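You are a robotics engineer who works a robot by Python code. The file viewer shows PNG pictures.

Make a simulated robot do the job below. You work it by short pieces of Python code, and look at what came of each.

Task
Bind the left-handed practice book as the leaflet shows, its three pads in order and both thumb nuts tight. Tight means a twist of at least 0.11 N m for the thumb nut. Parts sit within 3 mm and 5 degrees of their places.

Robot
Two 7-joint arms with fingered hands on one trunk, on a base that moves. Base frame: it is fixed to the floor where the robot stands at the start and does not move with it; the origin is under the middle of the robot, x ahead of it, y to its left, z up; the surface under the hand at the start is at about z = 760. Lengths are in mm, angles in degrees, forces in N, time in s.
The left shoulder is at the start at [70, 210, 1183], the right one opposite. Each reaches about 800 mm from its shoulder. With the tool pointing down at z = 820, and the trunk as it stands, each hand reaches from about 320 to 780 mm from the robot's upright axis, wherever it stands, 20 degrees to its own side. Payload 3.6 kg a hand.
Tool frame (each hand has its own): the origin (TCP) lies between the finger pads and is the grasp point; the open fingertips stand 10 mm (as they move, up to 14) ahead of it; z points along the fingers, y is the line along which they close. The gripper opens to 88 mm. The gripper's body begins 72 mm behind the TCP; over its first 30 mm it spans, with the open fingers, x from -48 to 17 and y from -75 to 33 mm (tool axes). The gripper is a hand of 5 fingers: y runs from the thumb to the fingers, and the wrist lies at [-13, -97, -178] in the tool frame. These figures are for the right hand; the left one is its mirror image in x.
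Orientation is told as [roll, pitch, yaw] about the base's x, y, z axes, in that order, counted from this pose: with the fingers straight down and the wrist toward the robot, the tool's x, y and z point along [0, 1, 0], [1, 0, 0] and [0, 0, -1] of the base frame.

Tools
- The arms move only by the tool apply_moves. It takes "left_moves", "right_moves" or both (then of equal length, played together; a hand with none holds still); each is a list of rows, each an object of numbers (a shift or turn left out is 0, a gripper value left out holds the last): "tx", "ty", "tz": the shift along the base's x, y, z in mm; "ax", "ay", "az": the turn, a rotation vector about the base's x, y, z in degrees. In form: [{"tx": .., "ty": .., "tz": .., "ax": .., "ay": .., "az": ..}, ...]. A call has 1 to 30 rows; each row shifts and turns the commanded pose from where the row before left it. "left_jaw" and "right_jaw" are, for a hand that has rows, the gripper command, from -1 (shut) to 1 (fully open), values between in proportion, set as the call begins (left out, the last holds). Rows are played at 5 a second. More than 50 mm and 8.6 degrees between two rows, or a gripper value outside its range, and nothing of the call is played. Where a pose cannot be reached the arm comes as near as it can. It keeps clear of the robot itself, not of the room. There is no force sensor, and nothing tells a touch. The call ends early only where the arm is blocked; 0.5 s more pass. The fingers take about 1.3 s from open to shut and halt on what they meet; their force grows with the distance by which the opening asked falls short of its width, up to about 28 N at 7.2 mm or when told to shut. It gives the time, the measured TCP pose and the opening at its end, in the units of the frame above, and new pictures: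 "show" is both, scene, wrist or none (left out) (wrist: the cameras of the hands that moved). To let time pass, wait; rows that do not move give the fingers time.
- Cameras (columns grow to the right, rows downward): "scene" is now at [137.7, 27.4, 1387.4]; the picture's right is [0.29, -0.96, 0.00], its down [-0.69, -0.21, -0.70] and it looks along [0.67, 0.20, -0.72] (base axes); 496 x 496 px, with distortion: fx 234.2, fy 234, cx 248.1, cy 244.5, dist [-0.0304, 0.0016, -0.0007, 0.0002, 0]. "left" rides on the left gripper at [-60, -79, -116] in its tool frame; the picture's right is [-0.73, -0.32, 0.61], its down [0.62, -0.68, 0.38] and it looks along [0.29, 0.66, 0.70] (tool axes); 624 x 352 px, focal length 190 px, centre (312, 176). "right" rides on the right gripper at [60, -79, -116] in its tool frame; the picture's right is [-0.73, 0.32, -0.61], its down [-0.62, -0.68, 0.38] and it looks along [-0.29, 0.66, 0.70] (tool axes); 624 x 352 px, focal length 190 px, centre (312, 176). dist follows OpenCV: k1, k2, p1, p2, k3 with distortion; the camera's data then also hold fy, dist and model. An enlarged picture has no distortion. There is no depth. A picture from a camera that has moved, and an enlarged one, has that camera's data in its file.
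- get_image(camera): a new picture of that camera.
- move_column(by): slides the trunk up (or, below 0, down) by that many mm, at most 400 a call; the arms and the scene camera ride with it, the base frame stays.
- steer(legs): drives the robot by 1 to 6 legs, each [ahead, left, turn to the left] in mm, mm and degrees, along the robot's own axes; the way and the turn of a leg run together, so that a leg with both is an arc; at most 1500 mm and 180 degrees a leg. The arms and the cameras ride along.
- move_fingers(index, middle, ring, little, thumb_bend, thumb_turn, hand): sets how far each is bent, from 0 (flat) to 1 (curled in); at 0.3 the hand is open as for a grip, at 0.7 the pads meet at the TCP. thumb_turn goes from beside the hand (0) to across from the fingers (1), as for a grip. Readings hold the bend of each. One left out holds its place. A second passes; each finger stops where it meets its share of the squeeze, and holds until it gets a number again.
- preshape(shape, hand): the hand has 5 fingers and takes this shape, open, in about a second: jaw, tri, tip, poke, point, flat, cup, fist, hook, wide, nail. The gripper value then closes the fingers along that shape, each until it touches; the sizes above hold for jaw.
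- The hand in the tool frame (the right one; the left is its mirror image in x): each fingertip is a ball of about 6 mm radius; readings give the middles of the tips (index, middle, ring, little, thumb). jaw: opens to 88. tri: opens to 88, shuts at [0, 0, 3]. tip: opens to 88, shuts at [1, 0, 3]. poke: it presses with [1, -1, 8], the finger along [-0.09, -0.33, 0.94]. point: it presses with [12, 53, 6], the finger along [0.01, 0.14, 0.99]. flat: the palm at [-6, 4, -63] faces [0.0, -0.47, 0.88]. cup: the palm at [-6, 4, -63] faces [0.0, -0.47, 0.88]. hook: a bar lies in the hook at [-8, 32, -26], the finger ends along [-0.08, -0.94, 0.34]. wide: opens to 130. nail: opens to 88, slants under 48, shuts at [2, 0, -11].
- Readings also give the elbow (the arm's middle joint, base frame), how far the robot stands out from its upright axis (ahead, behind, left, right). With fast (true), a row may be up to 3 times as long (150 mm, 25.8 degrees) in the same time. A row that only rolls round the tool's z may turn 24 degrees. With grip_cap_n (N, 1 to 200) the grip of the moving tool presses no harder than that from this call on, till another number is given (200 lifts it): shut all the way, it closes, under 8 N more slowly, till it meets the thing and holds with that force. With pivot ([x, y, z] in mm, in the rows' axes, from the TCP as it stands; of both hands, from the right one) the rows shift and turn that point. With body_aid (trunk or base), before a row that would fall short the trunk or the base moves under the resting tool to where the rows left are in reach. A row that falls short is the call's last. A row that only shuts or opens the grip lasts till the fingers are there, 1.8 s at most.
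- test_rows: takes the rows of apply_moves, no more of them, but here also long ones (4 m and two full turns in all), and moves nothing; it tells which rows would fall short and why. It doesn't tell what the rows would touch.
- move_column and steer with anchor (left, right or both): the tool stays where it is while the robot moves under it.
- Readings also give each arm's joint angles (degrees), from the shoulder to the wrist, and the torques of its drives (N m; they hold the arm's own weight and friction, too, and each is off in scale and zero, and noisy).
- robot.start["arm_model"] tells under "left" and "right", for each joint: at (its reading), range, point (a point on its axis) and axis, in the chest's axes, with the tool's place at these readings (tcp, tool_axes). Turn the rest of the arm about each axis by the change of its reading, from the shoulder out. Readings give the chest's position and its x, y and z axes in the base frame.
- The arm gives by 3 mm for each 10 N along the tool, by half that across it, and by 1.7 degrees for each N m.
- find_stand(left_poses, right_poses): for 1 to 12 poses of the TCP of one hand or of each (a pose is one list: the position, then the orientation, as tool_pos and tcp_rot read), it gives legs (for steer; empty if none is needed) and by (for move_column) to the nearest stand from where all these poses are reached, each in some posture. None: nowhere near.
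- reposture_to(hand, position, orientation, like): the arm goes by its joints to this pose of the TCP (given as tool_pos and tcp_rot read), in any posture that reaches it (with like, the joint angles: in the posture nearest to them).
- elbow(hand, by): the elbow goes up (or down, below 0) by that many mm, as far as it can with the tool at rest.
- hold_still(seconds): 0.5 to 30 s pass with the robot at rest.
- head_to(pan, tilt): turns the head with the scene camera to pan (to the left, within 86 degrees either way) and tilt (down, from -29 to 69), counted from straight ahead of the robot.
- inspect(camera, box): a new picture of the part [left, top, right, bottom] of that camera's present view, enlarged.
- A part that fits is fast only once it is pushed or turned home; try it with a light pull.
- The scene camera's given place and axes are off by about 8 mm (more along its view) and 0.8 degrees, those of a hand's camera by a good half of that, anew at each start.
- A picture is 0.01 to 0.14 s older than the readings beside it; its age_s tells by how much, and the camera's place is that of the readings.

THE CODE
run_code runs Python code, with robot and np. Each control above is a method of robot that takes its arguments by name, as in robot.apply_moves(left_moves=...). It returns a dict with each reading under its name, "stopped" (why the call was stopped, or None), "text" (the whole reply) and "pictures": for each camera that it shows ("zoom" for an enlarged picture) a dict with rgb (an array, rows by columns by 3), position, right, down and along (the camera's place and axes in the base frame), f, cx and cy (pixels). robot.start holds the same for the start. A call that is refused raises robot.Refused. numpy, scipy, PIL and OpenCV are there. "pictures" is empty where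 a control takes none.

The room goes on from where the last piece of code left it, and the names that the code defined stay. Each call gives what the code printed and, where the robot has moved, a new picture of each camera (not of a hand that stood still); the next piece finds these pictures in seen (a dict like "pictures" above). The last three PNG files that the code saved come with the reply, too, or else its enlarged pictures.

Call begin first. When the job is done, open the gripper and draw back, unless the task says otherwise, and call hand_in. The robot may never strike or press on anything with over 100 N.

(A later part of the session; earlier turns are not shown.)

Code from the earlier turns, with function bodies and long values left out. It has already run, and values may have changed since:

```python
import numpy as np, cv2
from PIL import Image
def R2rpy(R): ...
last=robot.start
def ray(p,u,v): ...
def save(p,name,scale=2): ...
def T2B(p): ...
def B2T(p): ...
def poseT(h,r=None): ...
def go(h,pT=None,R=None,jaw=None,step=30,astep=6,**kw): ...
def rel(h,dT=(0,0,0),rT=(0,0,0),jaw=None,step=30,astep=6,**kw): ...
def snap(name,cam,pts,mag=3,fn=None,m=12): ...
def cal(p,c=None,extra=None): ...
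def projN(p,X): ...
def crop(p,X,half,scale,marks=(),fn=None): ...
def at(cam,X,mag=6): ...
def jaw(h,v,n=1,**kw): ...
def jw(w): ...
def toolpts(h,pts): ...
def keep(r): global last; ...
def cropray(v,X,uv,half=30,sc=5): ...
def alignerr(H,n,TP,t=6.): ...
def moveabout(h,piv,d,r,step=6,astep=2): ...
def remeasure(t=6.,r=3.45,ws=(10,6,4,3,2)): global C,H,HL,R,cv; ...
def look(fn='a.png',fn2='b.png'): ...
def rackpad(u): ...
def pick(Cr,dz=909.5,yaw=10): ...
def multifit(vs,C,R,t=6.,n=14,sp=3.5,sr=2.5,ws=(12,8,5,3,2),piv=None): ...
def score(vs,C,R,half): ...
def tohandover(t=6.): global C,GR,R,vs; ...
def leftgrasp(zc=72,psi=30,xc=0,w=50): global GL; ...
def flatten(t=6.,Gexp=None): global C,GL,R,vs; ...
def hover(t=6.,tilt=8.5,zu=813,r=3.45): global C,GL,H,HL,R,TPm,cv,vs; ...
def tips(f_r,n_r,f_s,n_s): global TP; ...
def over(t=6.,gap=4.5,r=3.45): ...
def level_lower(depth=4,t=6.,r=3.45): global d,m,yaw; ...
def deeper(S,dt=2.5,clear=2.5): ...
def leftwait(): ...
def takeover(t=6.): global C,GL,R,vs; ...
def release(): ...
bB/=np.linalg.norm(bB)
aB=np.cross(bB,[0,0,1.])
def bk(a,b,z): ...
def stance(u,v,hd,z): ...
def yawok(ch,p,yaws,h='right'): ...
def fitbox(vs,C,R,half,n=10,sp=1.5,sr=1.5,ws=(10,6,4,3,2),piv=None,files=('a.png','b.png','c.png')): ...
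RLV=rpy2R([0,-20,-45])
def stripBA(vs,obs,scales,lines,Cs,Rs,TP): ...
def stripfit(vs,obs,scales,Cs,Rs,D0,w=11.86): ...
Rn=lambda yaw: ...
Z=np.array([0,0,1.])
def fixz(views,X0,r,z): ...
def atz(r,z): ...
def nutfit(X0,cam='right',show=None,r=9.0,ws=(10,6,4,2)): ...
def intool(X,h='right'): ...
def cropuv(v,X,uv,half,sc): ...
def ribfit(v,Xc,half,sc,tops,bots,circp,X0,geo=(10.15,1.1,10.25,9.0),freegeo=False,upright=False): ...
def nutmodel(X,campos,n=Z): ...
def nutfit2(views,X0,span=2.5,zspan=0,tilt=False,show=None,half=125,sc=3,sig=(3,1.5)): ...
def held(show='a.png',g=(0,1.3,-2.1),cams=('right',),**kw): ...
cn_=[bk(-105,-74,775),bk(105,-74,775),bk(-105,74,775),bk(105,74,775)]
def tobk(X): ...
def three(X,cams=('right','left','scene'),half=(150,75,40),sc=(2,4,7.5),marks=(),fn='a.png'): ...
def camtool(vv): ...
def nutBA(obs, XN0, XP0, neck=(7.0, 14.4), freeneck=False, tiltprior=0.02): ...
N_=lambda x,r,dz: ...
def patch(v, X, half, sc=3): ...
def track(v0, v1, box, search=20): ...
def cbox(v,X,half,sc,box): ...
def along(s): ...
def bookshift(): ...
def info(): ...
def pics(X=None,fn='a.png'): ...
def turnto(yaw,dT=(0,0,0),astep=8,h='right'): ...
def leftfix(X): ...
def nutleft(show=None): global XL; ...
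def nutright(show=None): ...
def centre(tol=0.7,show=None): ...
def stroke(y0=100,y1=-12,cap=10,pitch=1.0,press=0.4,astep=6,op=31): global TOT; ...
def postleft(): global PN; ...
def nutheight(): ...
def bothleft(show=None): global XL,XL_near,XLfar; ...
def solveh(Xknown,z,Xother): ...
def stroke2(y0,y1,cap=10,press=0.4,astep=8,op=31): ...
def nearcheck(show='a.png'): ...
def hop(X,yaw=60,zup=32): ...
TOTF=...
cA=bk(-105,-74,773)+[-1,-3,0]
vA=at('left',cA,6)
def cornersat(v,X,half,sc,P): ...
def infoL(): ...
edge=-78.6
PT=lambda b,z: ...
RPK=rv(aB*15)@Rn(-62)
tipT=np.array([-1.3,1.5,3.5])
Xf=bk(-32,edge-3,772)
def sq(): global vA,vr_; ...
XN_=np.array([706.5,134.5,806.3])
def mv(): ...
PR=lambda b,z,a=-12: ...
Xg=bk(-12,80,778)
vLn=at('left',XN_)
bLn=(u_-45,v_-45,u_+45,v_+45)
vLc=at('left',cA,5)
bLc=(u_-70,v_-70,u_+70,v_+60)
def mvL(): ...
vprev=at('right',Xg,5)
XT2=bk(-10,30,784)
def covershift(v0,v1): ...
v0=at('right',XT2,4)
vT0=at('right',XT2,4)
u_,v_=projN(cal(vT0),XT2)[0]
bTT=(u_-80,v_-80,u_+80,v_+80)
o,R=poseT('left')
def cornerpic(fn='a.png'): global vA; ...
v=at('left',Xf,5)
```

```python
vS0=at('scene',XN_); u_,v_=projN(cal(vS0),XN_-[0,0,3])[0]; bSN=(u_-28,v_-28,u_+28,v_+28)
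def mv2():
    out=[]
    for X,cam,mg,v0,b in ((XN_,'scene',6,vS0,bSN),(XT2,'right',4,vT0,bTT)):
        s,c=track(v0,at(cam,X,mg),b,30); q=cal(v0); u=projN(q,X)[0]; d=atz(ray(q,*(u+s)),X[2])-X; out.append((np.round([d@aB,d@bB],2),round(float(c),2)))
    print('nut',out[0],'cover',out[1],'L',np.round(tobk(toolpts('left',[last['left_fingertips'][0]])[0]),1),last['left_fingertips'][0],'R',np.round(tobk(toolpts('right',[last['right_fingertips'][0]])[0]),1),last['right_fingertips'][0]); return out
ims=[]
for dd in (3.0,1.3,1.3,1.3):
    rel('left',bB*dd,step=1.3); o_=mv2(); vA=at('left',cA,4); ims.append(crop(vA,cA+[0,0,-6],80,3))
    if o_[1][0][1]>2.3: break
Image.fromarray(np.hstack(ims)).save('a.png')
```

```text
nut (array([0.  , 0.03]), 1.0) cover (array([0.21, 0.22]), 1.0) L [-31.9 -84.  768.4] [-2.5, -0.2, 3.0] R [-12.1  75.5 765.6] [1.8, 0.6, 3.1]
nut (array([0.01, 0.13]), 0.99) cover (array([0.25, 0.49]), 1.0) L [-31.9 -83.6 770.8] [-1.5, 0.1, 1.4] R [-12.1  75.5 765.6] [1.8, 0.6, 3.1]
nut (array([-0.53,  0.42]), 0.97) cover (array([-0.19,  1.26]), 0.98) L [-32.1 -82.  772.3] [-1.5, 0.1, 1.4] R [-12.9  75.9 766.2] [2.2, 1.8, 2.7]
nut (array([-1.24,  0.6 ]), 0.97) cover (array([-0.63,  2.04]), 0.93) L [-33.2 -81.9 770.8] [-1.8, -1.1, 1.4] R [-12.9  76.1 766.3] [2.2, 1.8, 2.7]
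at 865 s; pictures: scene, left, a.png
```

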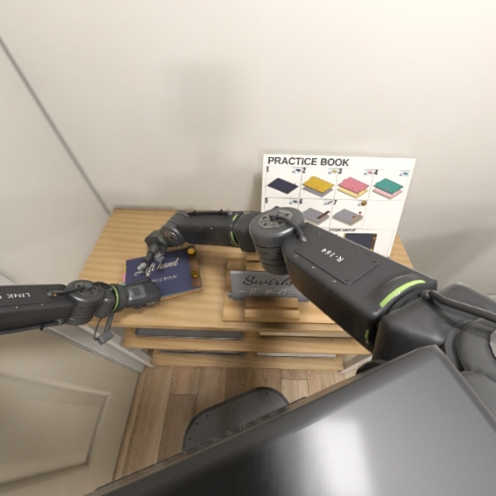

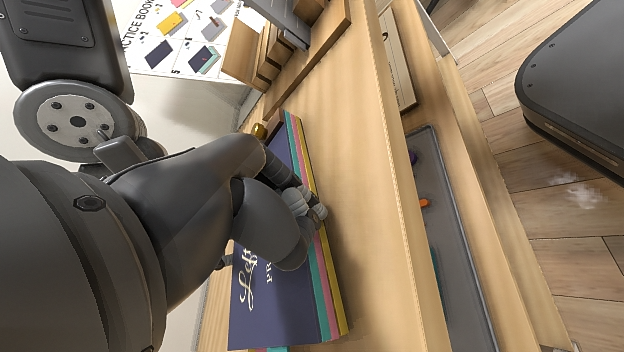

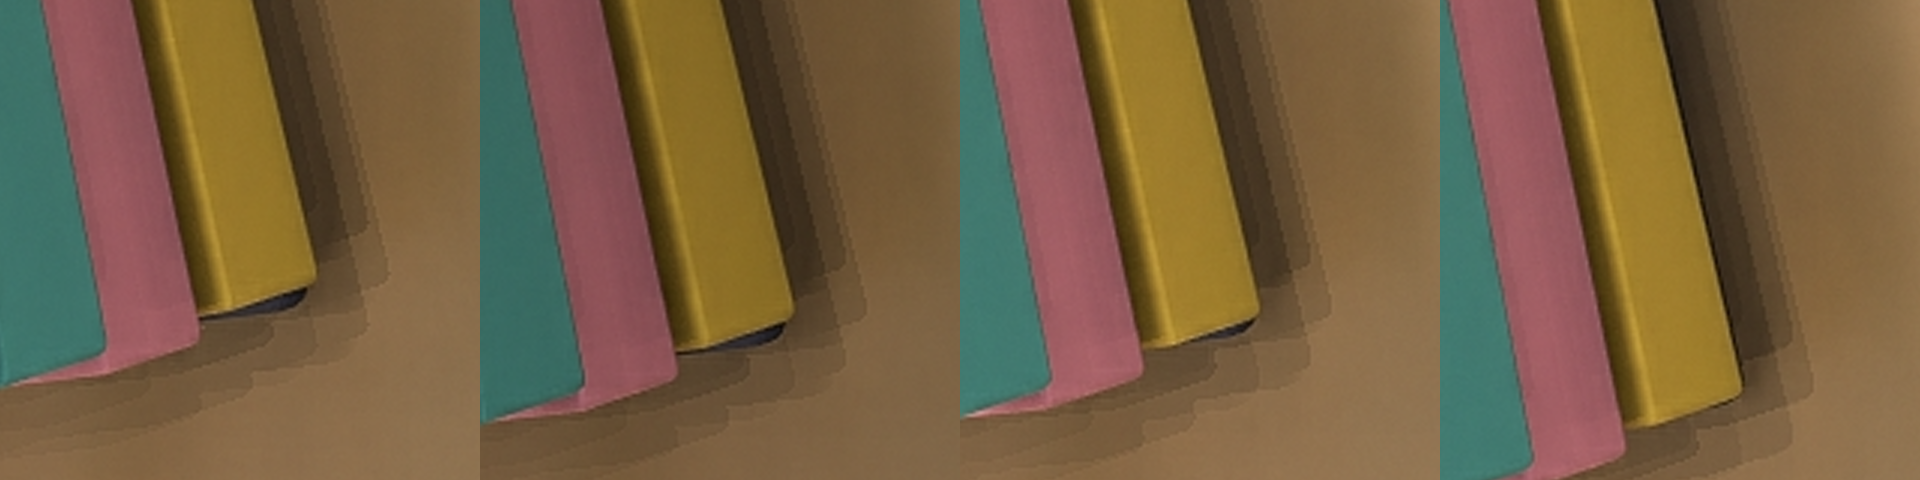

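```python
def row(dT): d=T2B(np.array(dT,float)); return dict(tx=float(d[0]),ty=float(d[1]),tz=float(d[2]))
def both(dl,dr): return keep(robot.apply_moves(left_moves=[row(dl)],right_moves=[row(dr)]))
ims=[]
for i in range(2):
    both(bB*0.8+[0,0,-0.5],-bB*1.2); o_=mv2(); vA=at('left',cA,4); ims.append(crop(vA,cA+[0,0,-6],110,3))
Image.fromarray(np.hstack(ims)).save('a.png')
vB=at('left',bk(100,-76,770),6); save(vB,'b.png',2); print(last['left_joint torques'],last['right_joint torques'])
```

```text
nut (array([-1.25,  0.49]), 0.97) cover (array([-1.3 ,  2.99]), 0.88) L [-33.6 -80.9 771.2] [-1.8, -1.1, 1.4] R [-12.8  76.6 766.5] [1.2, 2.6, 3.0]
nut (array([-1.67,  0.52]), 0.97) cover (array([-1.31,  4.15]), 0.84) L [-34.6 -80.3 770.2] [-1.6, -2.4, 2.2] R [-14.2  77.8 765.1] [0.7, 4.4, 4.5]
[14.62, 1.52, 5.7, -1.63, -0.24, -1.03, -0.17] [13.42, -3.56, 2.48, 2.94, 0.42, 0.04, 0.18]
at 867 s; pictures: scene, a.png, b.png
```

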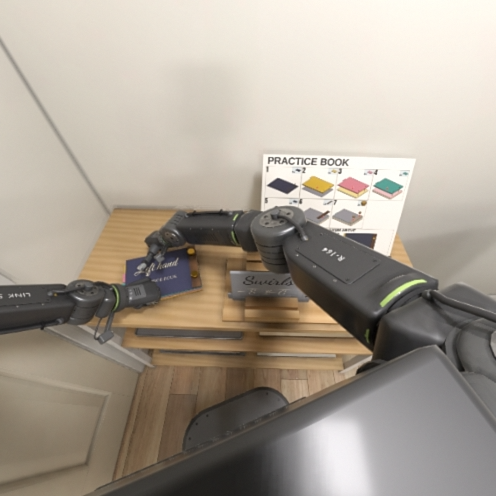

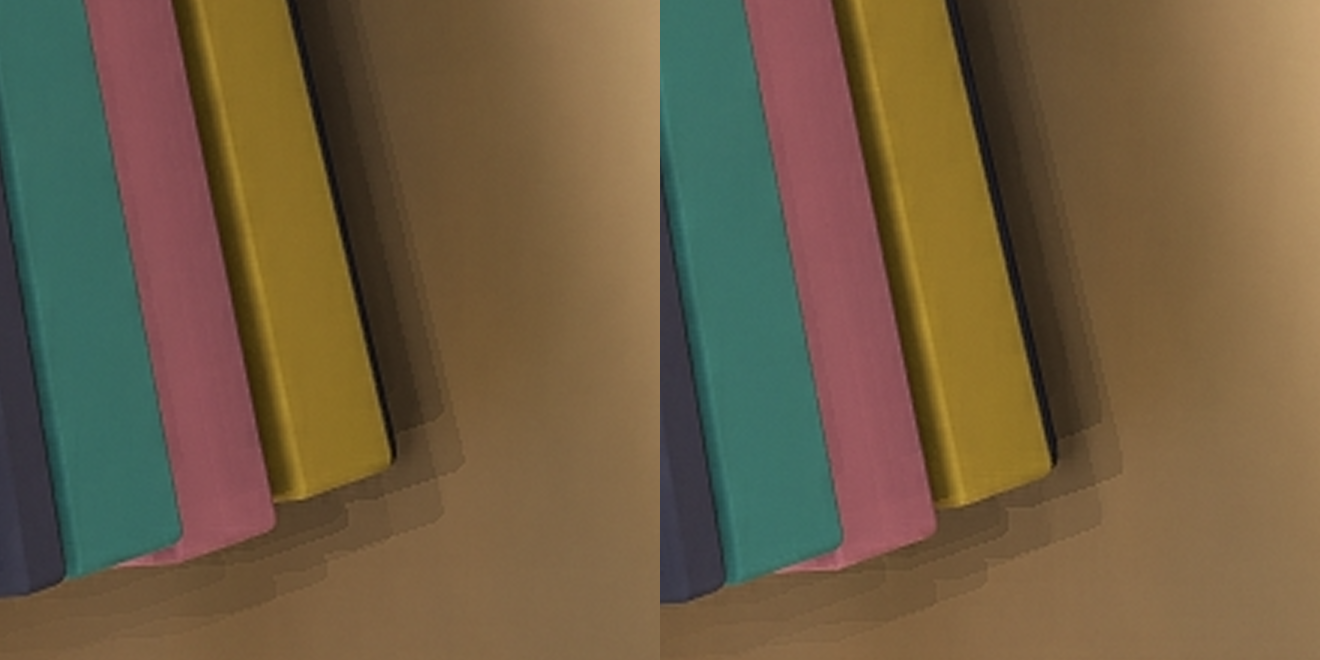

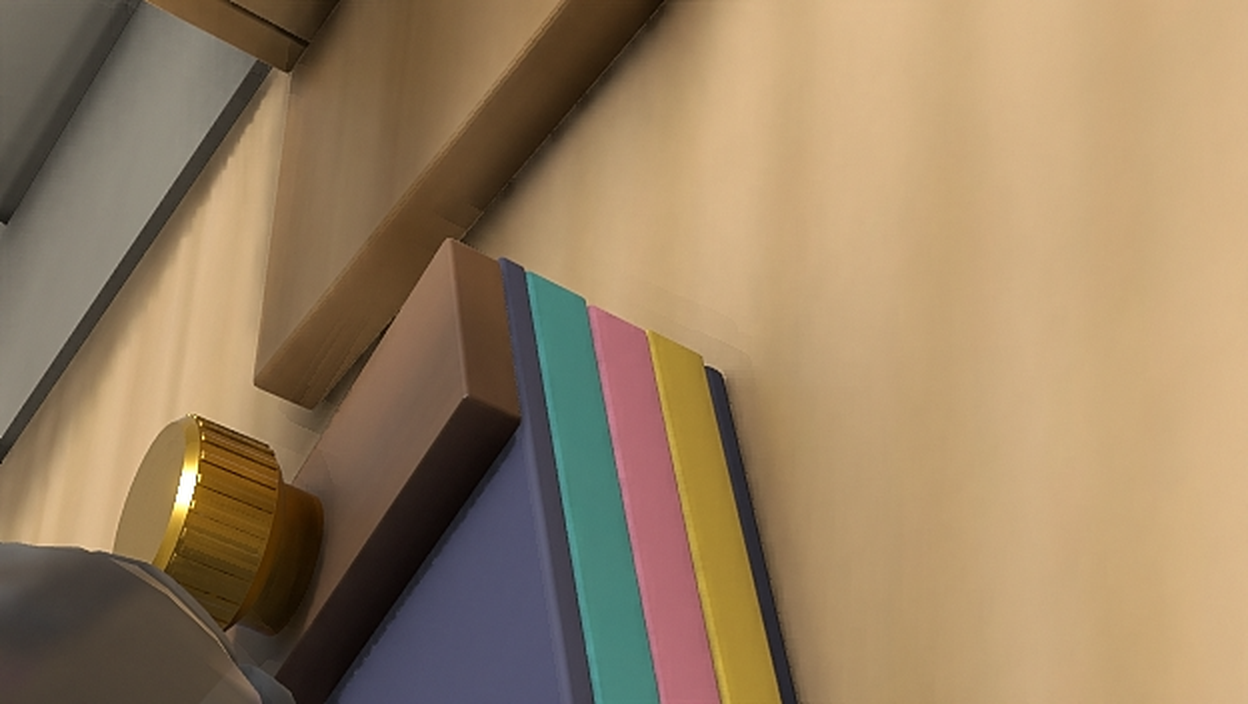

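```python
def edgeprof(v,a,fn=None):
    # colour along a vertical line family: sample image along direction across the edge, find colour changes
    q=cal(v); bs=np.arange(-88,-50,0.05); P=np.array([bk(a,b,761) for b in bs]); uv=projN(q,P).astype(np.float32)
    im=cv2.GaussianBlur(v['rgb'].astype(np.float32),(0,0),0.8); c=cv2.remap(im,uv[None],None,cv2.INTER_LINEAR)[0]
    n=c/(c.sum(1,keepdims=True)+1e-6); lum=c.sum(1)
    isy=(n[:,2]<0.14); isp=(n[:,0]>0.42)&(n[:,2]>n[:,1]*0.95); ist=(n[:,1]>n[:,0]*1.25)&(n[:,1]>=n[:,2]); isn=(n[:,2]>n[:,0]*1.03)&(n[:,2]>n[:,1]*1.03)
    def first(m,i0=0):
        k=np.where(np.convolve(m[i0:],np.ones(6),'valid')==6)[0]; return None if len(k)==0 else k[0]+i0
    ip=first(isp); it=first(ist,ip); ic=first(isn,it)
    iy=ip-12
    while iy>0 and (n[iy,2]<0.2 and lum[iy]>0.62*np.median(lum[max(0,ip-150):ip-40]) or iy>ip-70): iy-=1
    ib=first(isn[:iy+3]) 
    out={}
    for k,i,z in (('back',ib,761),('yel',iy,763.5),('pink',ip,769.5),('teal',it,775.5),('cover',ic,781.5)):
        if i is not None: out[k]=round(float(tobk(atz(ray(q,*uv[i]),z))[1]),1)
    return out
for a_ in (-100,-85,-70,40,70,90):
    v=at('left',bk(a_,-74,770),5); print(a_,edgeprof(v,a_))
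B_=cornersat(vA,cA+[0,0,-6],110,3,{'back':((398,462),761),'yel':((393,472),763.5),'pink':((277,537),769.5),'teal':((184,547),775.5),'cover':((64,588),781.5)})
for k in B_: print(k,np.round(B_[k],1))
```

```text
-100 {'yel': -74.5, 'pink': -72.0, 'teal': -72.1}
-85 {'yel': -74.8, 'pink': -72.4, 'teal': -72.3}
-70 {'yel': -75.2, 'pink': -72.8, 'teal': -72.6}
40 {'back': -76.3, 'yel': -77.6, 'pink': -75.6, 'teal': -74.7}
70 {'back': -77.1, 'yel': -78.2, 'pink': -76.4, 'teal': -75.3}
90 {'back': -77.7, 'yel': -78.6, 'pink': -76.9, 'teal': -75.6}
back [-108.3  -72.2]
yel [-108.4  -74.3]
pink [-109.5  -71.7]
teal [-108.7  -71.9]
cover [-108.8  -70.3]
at 867 s; pictures: 2261_zoom.png, 2263_zoom.png, 2265_zoom.png
```

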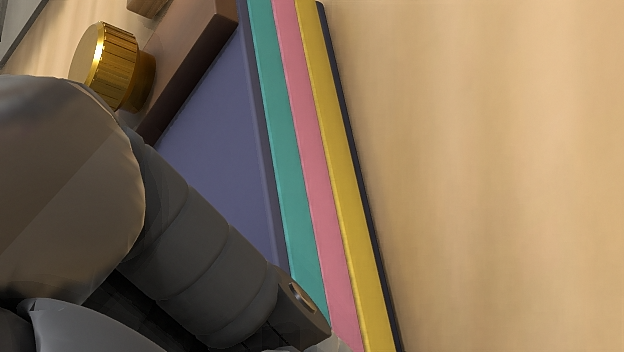

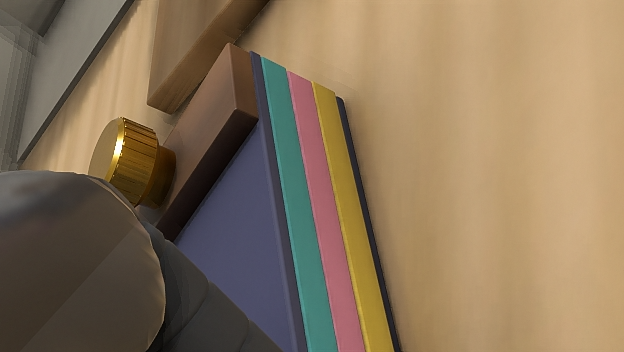

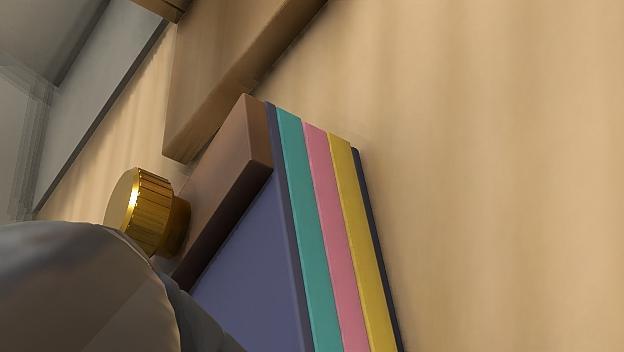

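```python
for i in range(2): both(-bB*3+[0,0,0.3],bB*4.5+[0,0,0.3])
both(-bB*3,bB*3); mv2()
keep(robot.apply_moves(left_moves=[row([0,0,12])]*4,right_moves=[row([0,0,15])]*4))
rel('right',(-25,-90,50),step=20); info(); infoL()
r=keep(robot.move_column(by=60)); print(last['chest position']); info(); infoL()
r=keep(robot.preshape(shape='tri',hand='right')); keep(robot.hold_still(seconds=3)); print(last['right_fingertips'])
```

```text
nut (array([-0.95,  0.32]), 0.98) cover (array([ 1.92, -5.07]), 0.66) L [-32.5 -87.  768.9] [-2.3, -0.2, 2.6] R [-13.8  84.2 767.4] [2.7, 0.2, 1.9]
tcp [774.  182.7 878.7] [ 5.5 -3.9 61.1] w 108.6 q [  80.   26. -101.   86.   63.  -35.   35.] tq [14.56, -0.42, 5.58, 0.55, -0.02, 0.49, 0.04] el [ 686. -200. 1134.]
L tcp [629.3 237.2 820.1] [ 15.2  -2.6 -62.3] q [  99.   37. -144.  108.   -6.   -4.   68.] tq [12.17, -0.16, 5.1, 0.24, -0.06, 0.08, 0.03] el [ 402.  443. 1211.]
[242.6, 27.5, 1251.4]
tcp [773.5 183.4 938.2] [ 5.6 -3.9 61.1] w 108.7 q [  81.   26. -103.   86.   64.  -34.   36.] tq [15.7, 0.63, 5.83, 0.97, -0.17, 0.3, 0.09] el [ 683. -201. 1199.]
L tcp [629.  237.7 879.7] [ 15.2  -2.6 -62.3] q [  99.   37. -144.  108.   -6.   -4.   68.] tq [12.5, -0.38, 4.89, 0.65, -0.02, 0.04, 0.05] el [ 401.  439. 1270.]
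[[6.3, 48.4, 3.1], [-6.8, 50.0, 3.0], [-20.6, -6.1, -47.3], [-30.8, -6.7, -51.6], [0.0, -50.5, 0.7]]
at 878 s; pictures: scene, right, left, 2270_zoom.png, 2272_zoom.png
```

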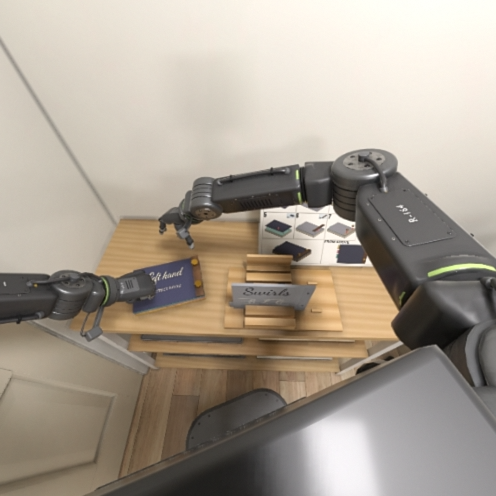

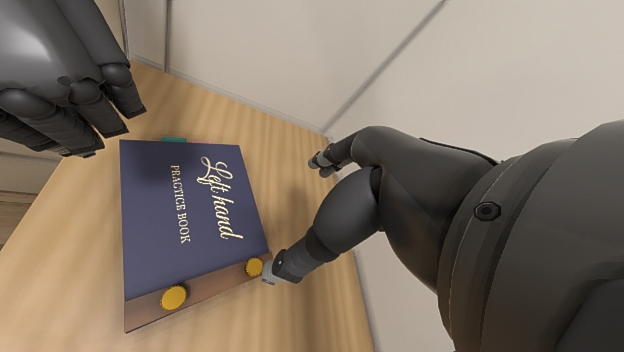

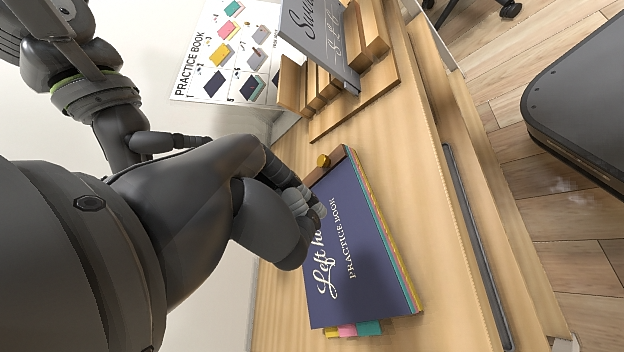

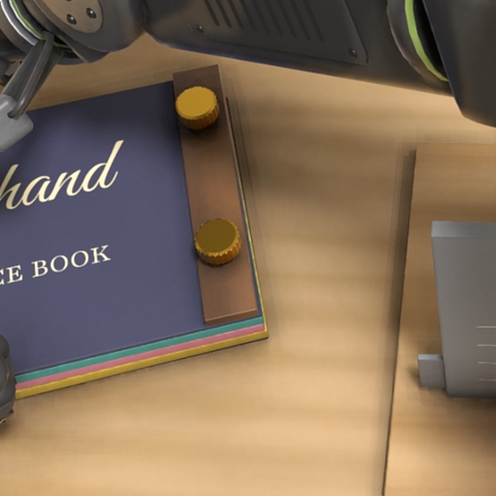

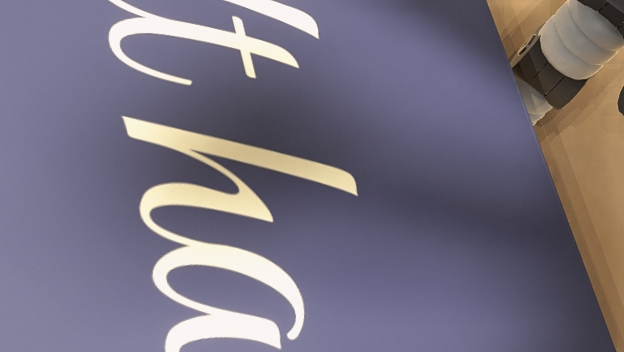

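```python
r=keep(robot.preshape(shape='jaw',hand='left')); jaw('left',-1,n=4,grip_cap_n=15); print(last['left_fingertips'])
go('left',np.array([679,300,880.]),RLV,step=20,astep=5); go('left',np.array([679,303,848.]),RLV,step=15); infoL()
jaw('right',jw(32),n=2,grip_cap_n=10)
go('right',np.array([730,135,890.]),Rn(75),step=20); go('right',np.array([722,135,845.]),Rn(75),step=15); info()
cA=bk(-107,-72,773); cB=bk(101,-77,773)
vA=at('left',cA,5); vB=at('right',cB,6)
crop(vA,cA,110,4.5,[],'a.png'); crop(vB,cB,110,4.5,[],'b.png'); vz=snap('z','scene',np.array(cn_),6,'c.png')
```

```text
[[-6.4, -0.1, 3.2], [9.8, 1.7, 3.1], [23.2, 1.6, 0.1], [35.9, 4.6, -9.4], [1.0, 3.3, -0.2]]
L tcp [678.3 302.2 847.4] [ -0.1 -19.9 -45. ] q [  74.   45. -117.   79.    3.   23.   64.] tq [12.2, 1.84, 5.51, 0.34, 0.19, 0.4, 0.01] el [ 358.  454. 1173.]
tcp [723.  137.8 844. ] [ 0.   0.  75.4] w 32.8 q [  74.   28. -110.   89.   56.  -28.   27.] tq [14.66, -0.07, 5.52, 1.35, 0.0, 0.46, 0.05] el [ 673. -219. 1163.]
at 893 s; pictures: scene, right, left, a.png, b.png, c.png
```

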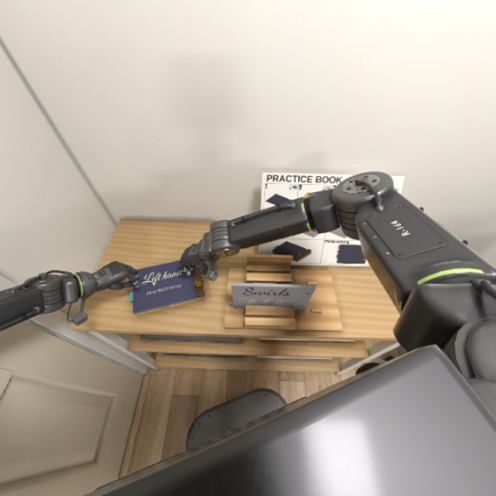

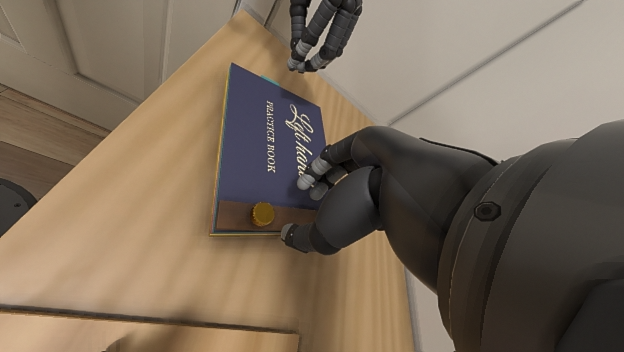

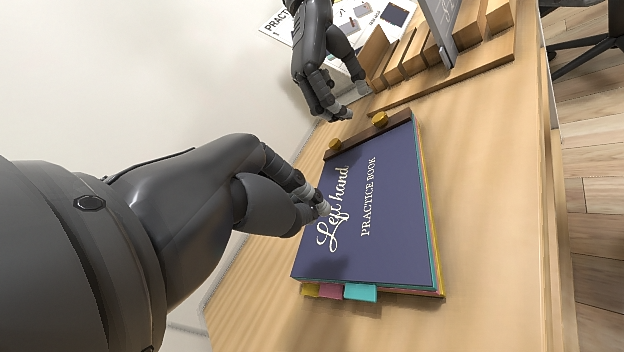

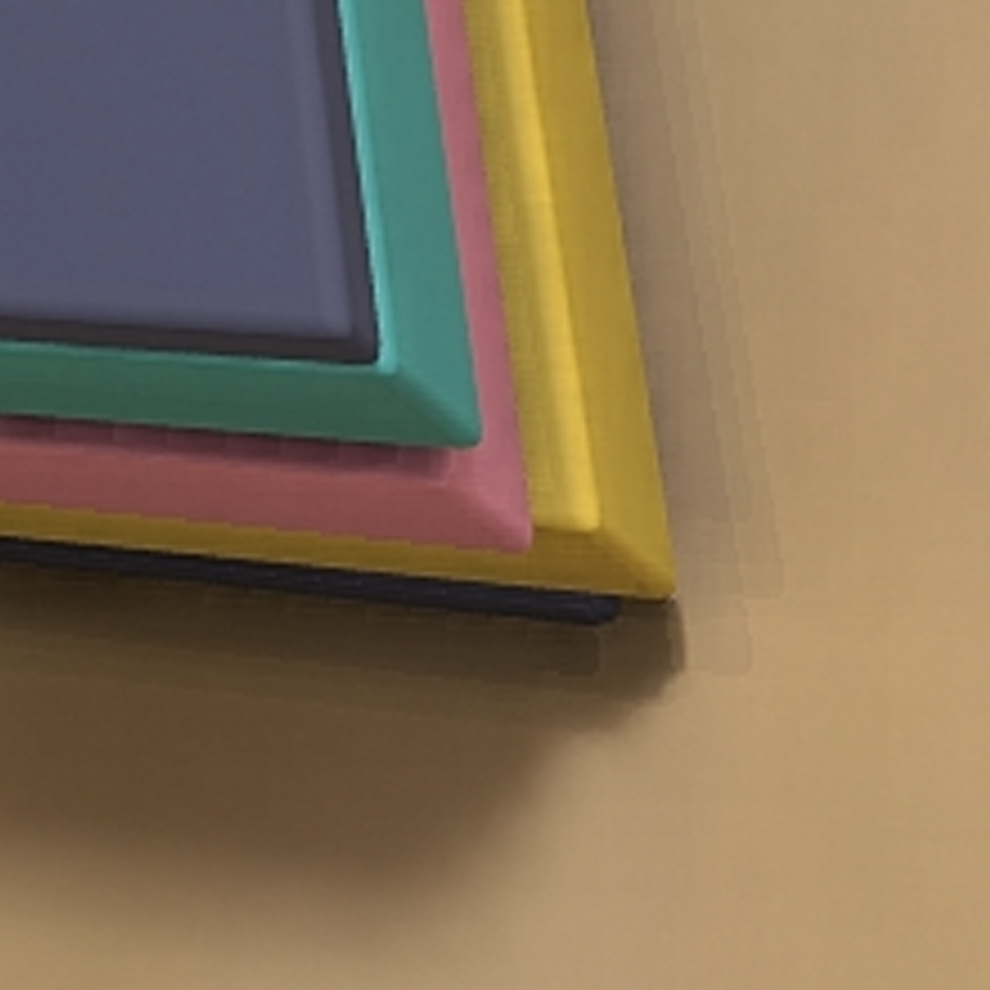

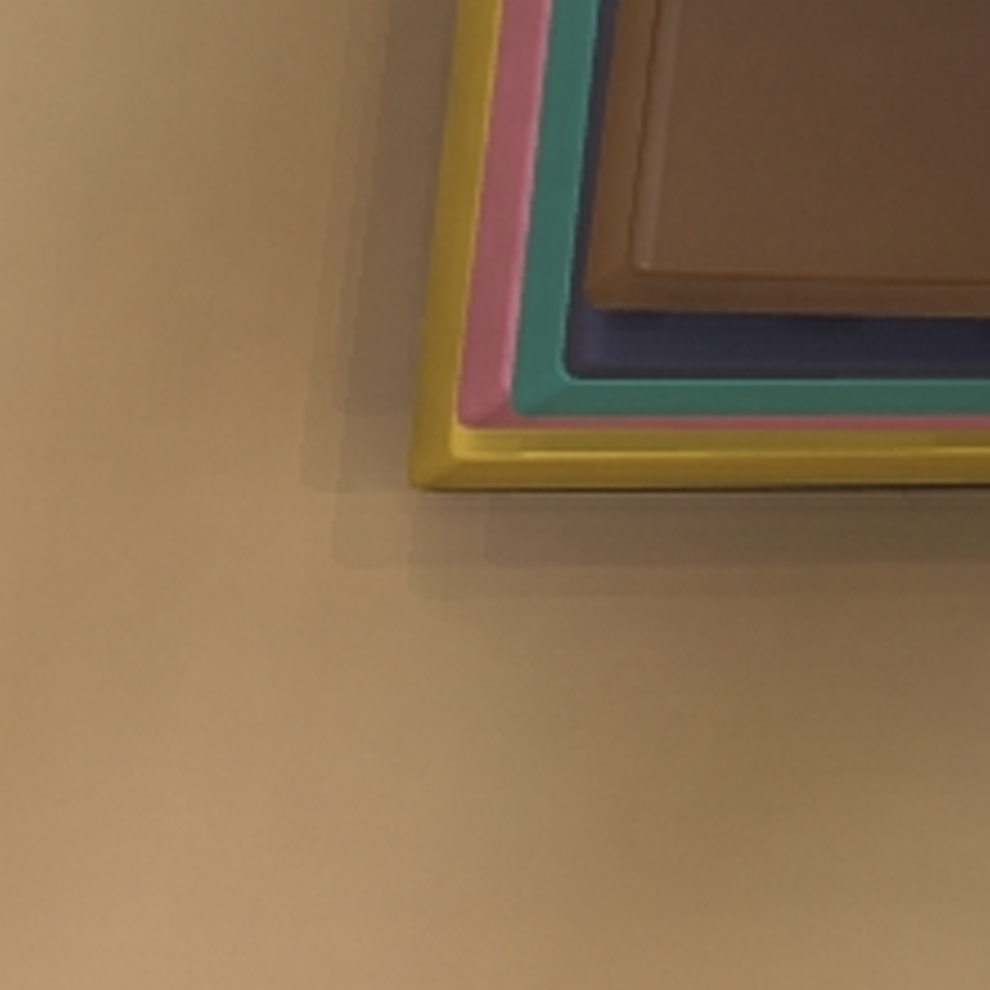

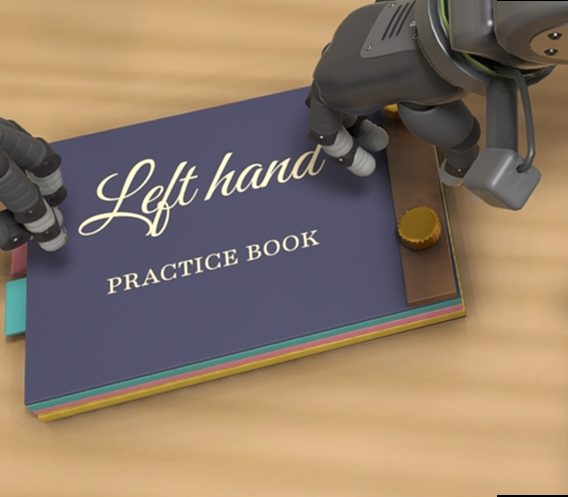

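```python
A_=cornersat(vA,cA,110,4.5,{'back':((622,628),761),'yel':((678,600),763.5),'pink':((535,555),769.5),'teal':((484,449),775.5),'cover':((382,365),781.5)})
B_=cornersat(vB,cB,110,4.5,{'yel':((406,490),763.5),'pink':((455,429),769.5),'teal':((509,416),775.5),'cover':((562,379),781.5),'strip':((584,309),784)})
vn=at('right',np.array([705.5,136,806.0])); x,s=nutfit2(vn,[705.5,136,806.0],span=3); pn=tobk(x[:3])[:2]; print('near nut',pn,s)
th=np.radians(-1.3); off=np.array([[np.cos(th),-np.sin(th)],[np.sin(th),np.cos(th)]])@[12,-34]
for k in B_:
    s_=B_[k]-(pn+off)
    if k in A_:
        f_=A_[k]-A_['back']; t_=(s_[1]-f_[1])/210
        print(k,'free',np.round(f_,1),'spine',np.round(s_,1),'centre',np.round([(f_[0]+s_[0])/2-74*t_,(f_[1]+s_[1])/2],1),'rot %.2f'%np.degrees(t_))
    else: print(k,np.round(s_,1))
```

```text
near nut [ 86.414 -42.197] 0.6260205230712597
yel free [ 0.3 -2.4] spine [ 1.8 -1.3] centre [ 0.6 -1.8] rot 0.28
pink free [-0.4 -0.5] spine [ 0.7 -1.2] centre [ 0.4 -0.8] rot -0.19
teal free [ 0.8 -1.4] spine [ 1.3 -0.8] centre [ 0.8 -1.1] rot 0.16
cover free [ 1.1 -1. ] spine [ 1.1 -0.7] centre [ 1.  -0.8] rot 0.09
strip [-0.6 -0.7]
at 893 s; pictures: 2295_zoom.png
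```

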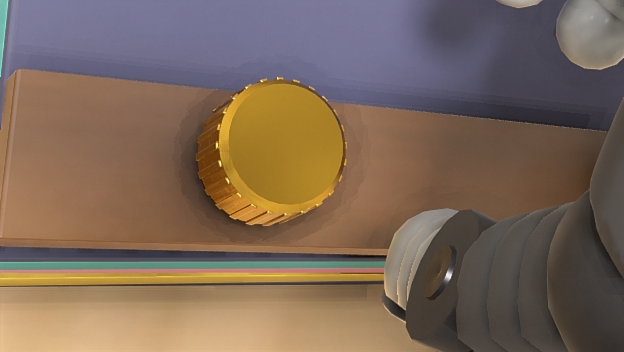

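```python
PH_=np.array([698,296,0.]); print(tobk(PH_))
go('left',PH_+[0,0,810],RLV,step=12); go('left',PH_+[0,0,797],RLV,step=4); infoL(); t0_=np.array(last['left_joint torques'])
for i in range(6):
    rel('left',(0,0,-1.5)); o,R=poseT('left'); print(797-1.5*(i+1),np.round(o,1),np.round(np.array(last['left_joint torques'])-t0_,1),last['left_fingertips'][:2])
v=snap('t','left',np.array([[705,136,806],[781,158,806],bk(105,-74,761),bk(105,74,790)]),6,'a.png'); vz=snap('z','scene',np.array(cn_),6,'c.png')
```

```text
[-65.271  -1.486   0.   ]
L tcp [698.  295.  797.3] [  0.3 -20.3 -45.2] q [  64.   37. -112.   64.    4.   28.   60.] tq [12.64, 3.01, 5.16, 0.56, 0.26, 0.34, -0.03] el [ 380.  426. 1127.]
795.5 [696.3 294.1 795.1] [-0.2 -0.8 -0.1 -0.4  0.   0.1  0. ] [[-6.4, -0.1, 3.2], [9.8, 1.7, 3.1]]
794.0 [696.4 294.3 794.8] [-1.4 -0.1 -1.2 -1.  -0.2 -0.4 -0. ] [[-6.4, -0.1, 3.2], [9.8, 1.7, 3.1]]
792.5 [696.7 294.  794.6] [-3.  -0.4 -2.4 -1.  -0.4 -0.4 -0. ] [[-6.4, -0.1, 3.2], [9.8, 1.7, 3.1]]
791.0 [697.2 295.4 795. ] [-3.6  0.2 -2.8 -1.7 -0.6 -1.  -0. ] [[-6.4, -0.1, 3.2], [9.5, 2.0, 2.5]]
789.5 [697.3 295.3 794.7] [-5.3  0.4 -4.  -1.9 -0.8 -1.2 -0.1] [[-6.4, -0.1, 3.2], [9.5, 2.0, 2.5]]
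788.0 [697.3 295.1 794.6] [-7.5  0.4 -5.5 -0.8 -1.1 -1.3 -0.1] [[-6.4, -0.1, 3.2], [9.5, 2.0, 2.5]]
at 898 s; pictures: scene, left, a.png, c.png
```

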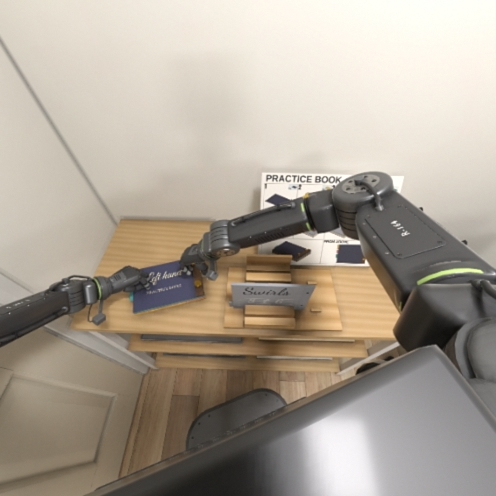

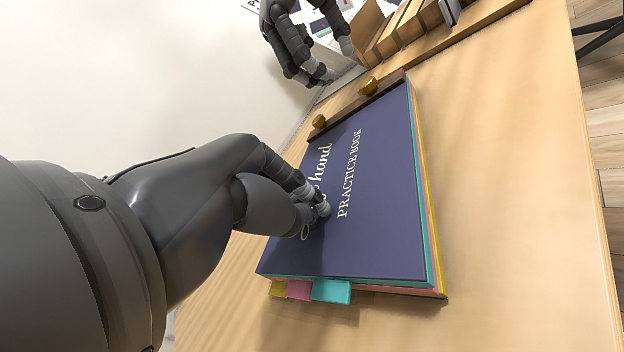

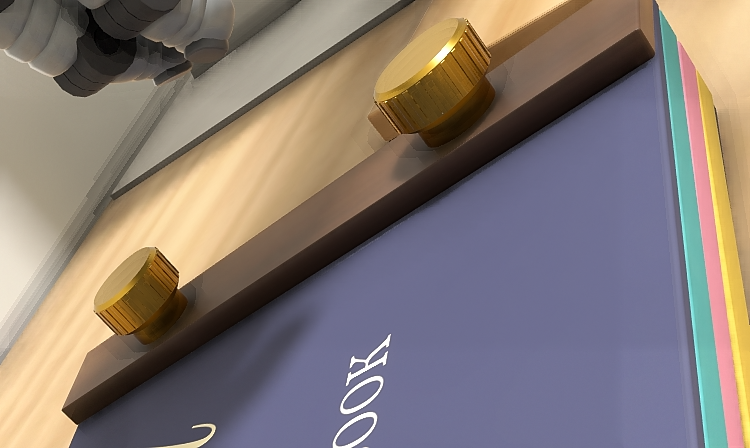

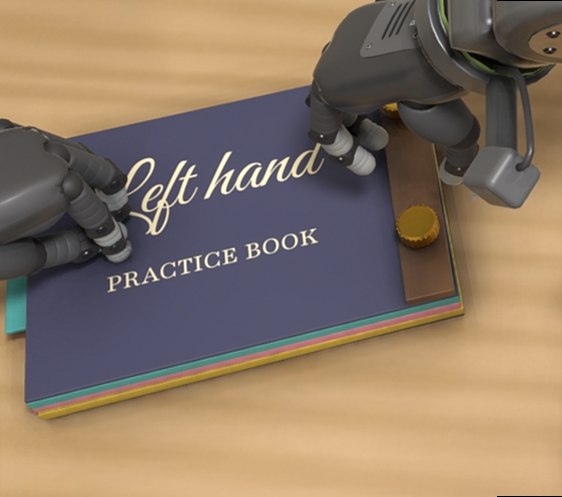

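```python
LREF=at('left',np.array([781,158,800.]))
xf,s1=nutfit2(leftfix(np.array([781,158,798.])),[781.5,159,806.0],span=4,sig=(2,1)); xn,s2=nutfit2(leftfix(np.array([705,136,798.])),[705,137,806.2],span=4,sig=(2,1)); print(xf,s1,xn,s2,np.linalg.norm(xf[:2]-xn[:2]))
XLfar=xf[:3].copy(); XL_near=xn[:3].copy(); print(bothleft(),XLfar,XL_near)
def t7(n=8):
    a=[]
    for i in range(n):
        rel('right',(0,0,0)); a.append(last['right_joint torques'])
    return np.mean(a,0),np.std(a,0)
def stroke3(y0,y1,cap=10,press=0.3,astep=6,op=31,meas=40):
    turnto(y0); d=centre()
    jaw('right',-1,n=3,grip_cap_n=cap); w=last['right_grip_width']
    r=rel('right',(0,0,-press-0.8*(y0-y1)/360),(0,0,y1-y0),astep=astep)
    m,sd=t7(5); yaw=R2rpy(poseT('right')[1]); w2=last['right_grip_width']; el=B2T(np.array(last['right_elbow']))[2]
    vv=at('right',poseT('right')[0]); crop(vv,camtool(vv)[0],150,2.5,[],'b.png')
    jaw('right',jw(op),n=2); m0,_=t7(5)
    turnto(meas,(0,0,press)); s=bothleft()
    print('cent',d,'w',w,w2,'end',np.round(yaw,1),'el %.0f'%el,'t7 %.3f+-%.3f open %.3f'%(m[6],sd[6],m0[6]),'far',np.round(XLfar,2),'near',np.round(XL_near,2),np.round(s,2))
hop(np.array([781.5,158,806.0]),zup=0); info()
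stroke3(98,-10); TOTF+=108
stroke3(98,-10); TOTF+=108; print(TOTF)
```

```text
[783.949 156.037 806.      0.      0.   ] 0.3032513452526223 [707.492 132.722 806.2     0.      0.   ] 0.33473870157887603 79.93278116461573
(np.float64(0.5490599644774621), np.float64(0.5135086562325307)) [784.918 157.195 807.482] [708.574 133.442 807.402]
hop [-1.8  2.5  9.8] 0.65
tcp [784.2 159.5 807.4] [ 0.   0.3 59.8] w 32.8 q [  68.   19. -106.   68.   55.  -28.   34.] tq [15.38, -0.47, 4.58, 1.6, -0.11, 0.45, 0.11] el [ 661. -172. 1130.]
cent (array([1.6, 0.3, 0.7]), np.float64(0.71)) w 13.5 14.8 end [-0.2 -0.3 -9.7] el 1094 t7 0.064+-0.046 open 0.036 far [784.79 157.04 807.45] near [708.4  133.33 807.48] [0.57 0.54]
cent (array([-0.3, -0.3, -0.3]), np.float64(0.71)) w 15.0 14.1 end [ 0.2  0.2 -9.9] el 1102 t7 -0.012+-0.027 open 0.070 far [784.92 157.2  807.47] near [708.61 133.47 807.46] [0.57 0.56]
1542
at 933 s; pictures: scene, right, b.png
```

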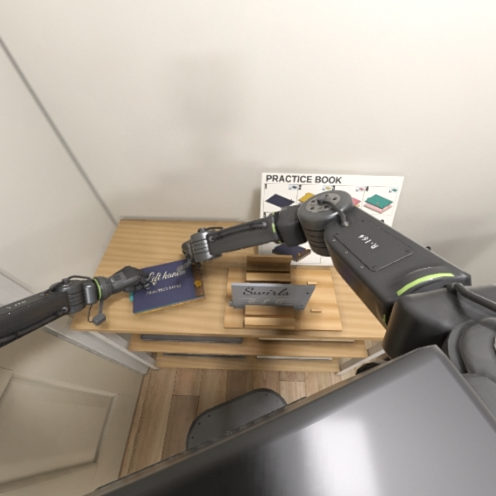

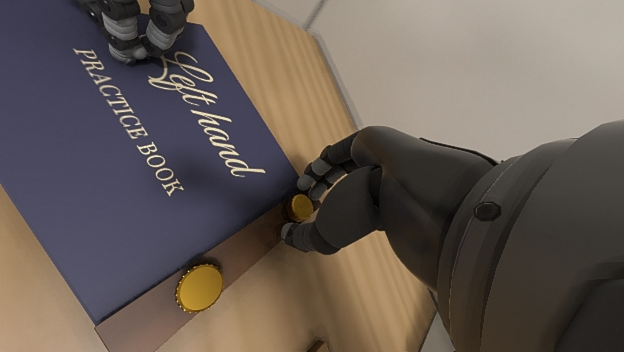

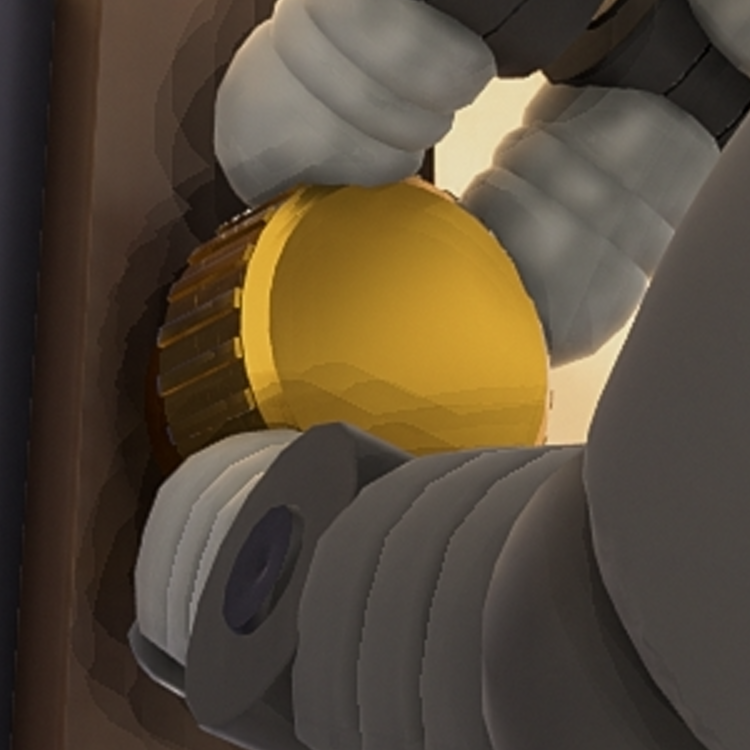

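```python
def ribsig(v,X,rr=10.1,dzs=(3.0,4.0,5.0,6.0,7.0),amax=55):
    q=cal(v); d=q['position']-X; a0=np.arctan2(d[1],d[0]); aa=np.radians(np.arange(-amax,amax,0.25))
    im=v['rgb'].astype(np.float32).sum(2); S=[]
    for dz_ in dzs:
        P=X+np.stack([rr*np.cos(a0+aa),rr*np.sin(a0+aa),-dz_+0*aa],1); S.append(cv2.remap(im,projN(q,P).astype(np.float32)[None],None,cv2.INTER_CUBIC)[0])
    s=np.log(np.mean(S,0)+20); from scipy.ndimage import gaussian_filter1d as gf
    s=s-gf(s,30); return np.degrees(aa),s,np.degrees(a0)
turnto(55); print(centre())
XL=XLfar.copy(); nutleft('c.png')
jaw('right',-1,n=3,grip_cap_n=10)
ims=[];ims2=[]
for i in range(6):
    if i: rel('right',(0,0,0),(0,0,-4))
    v=leftfix(XLfar-[0,0,7]); ims.append(crop(v,XLfar-[0,0,7],65,4.6))
    vv=at('right',poseT('right')[0]); ims2.append(crop(vv,camtool(vv)[0]+[0,0,-2],100,3))
    print(i,np.round(R2rpy(poseT('right')[1]),1),last['right_joint torques'][4:],last['right_fingertips'][:2],last['right_fingertips'][4])
Image.fromarray(np.vstack([np.hstack(ims[:3]),np.hstack(ims[3:])])).save('a.png'); Image.fromarray(np.vstack([np.hstack(ims2[:3]),np.hstack(ims2[3:])])).save('b.png')
```

```text
(array([-0.7,  0.6, -0.2]), np.float64(0.73))
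0 [-0.   0.1 55.1] [-0.13, 0.32, 0.1] [[6.5, 11.3, 2.8], [-8.1, 11.0, 3.2]] [0.1, -14.8, 2.2]
1 [ 0.2  0.1 51.5] [-0.33, -0.17, 0.05] [[6.5, 11.3, 2.8], [-8.1, 11.0, 3.2]] [-1.2, -13.9, 1.7]
2 [ 0.3  0.1 47.2] [-0.36, -0.04, 0.08] [[6.5, 11.3, 2.8], [-8.1, 11.0, 3.2]] [-2.4, -15.2, 2.3]
3 [ 0.2  0.1 43.2] [-0.18, -0.25, 0.04] [[6.5, 11.3, 2.8], [-6.9, 12.0, 3.7]] [-2.8, -13.2, 2.5]
4 [ 0.2  0.1 39.3] [-0.37, -0.11, 0.14] [[6.5, 11.3, 2.8], [-6.9, 12.0, 3.7]] [-2.8, -13.2, 2.5]
5 [ 0.2  0.1 35.4] [-0.4, -0.46, 0.01] [[6.3, 9.0, 3.9], [-6.9, 12.0, 3.7]] [0.7, -14.3, 2.3]
at 940 s; pictures: scene, right, c.png, a.png, b.png
```

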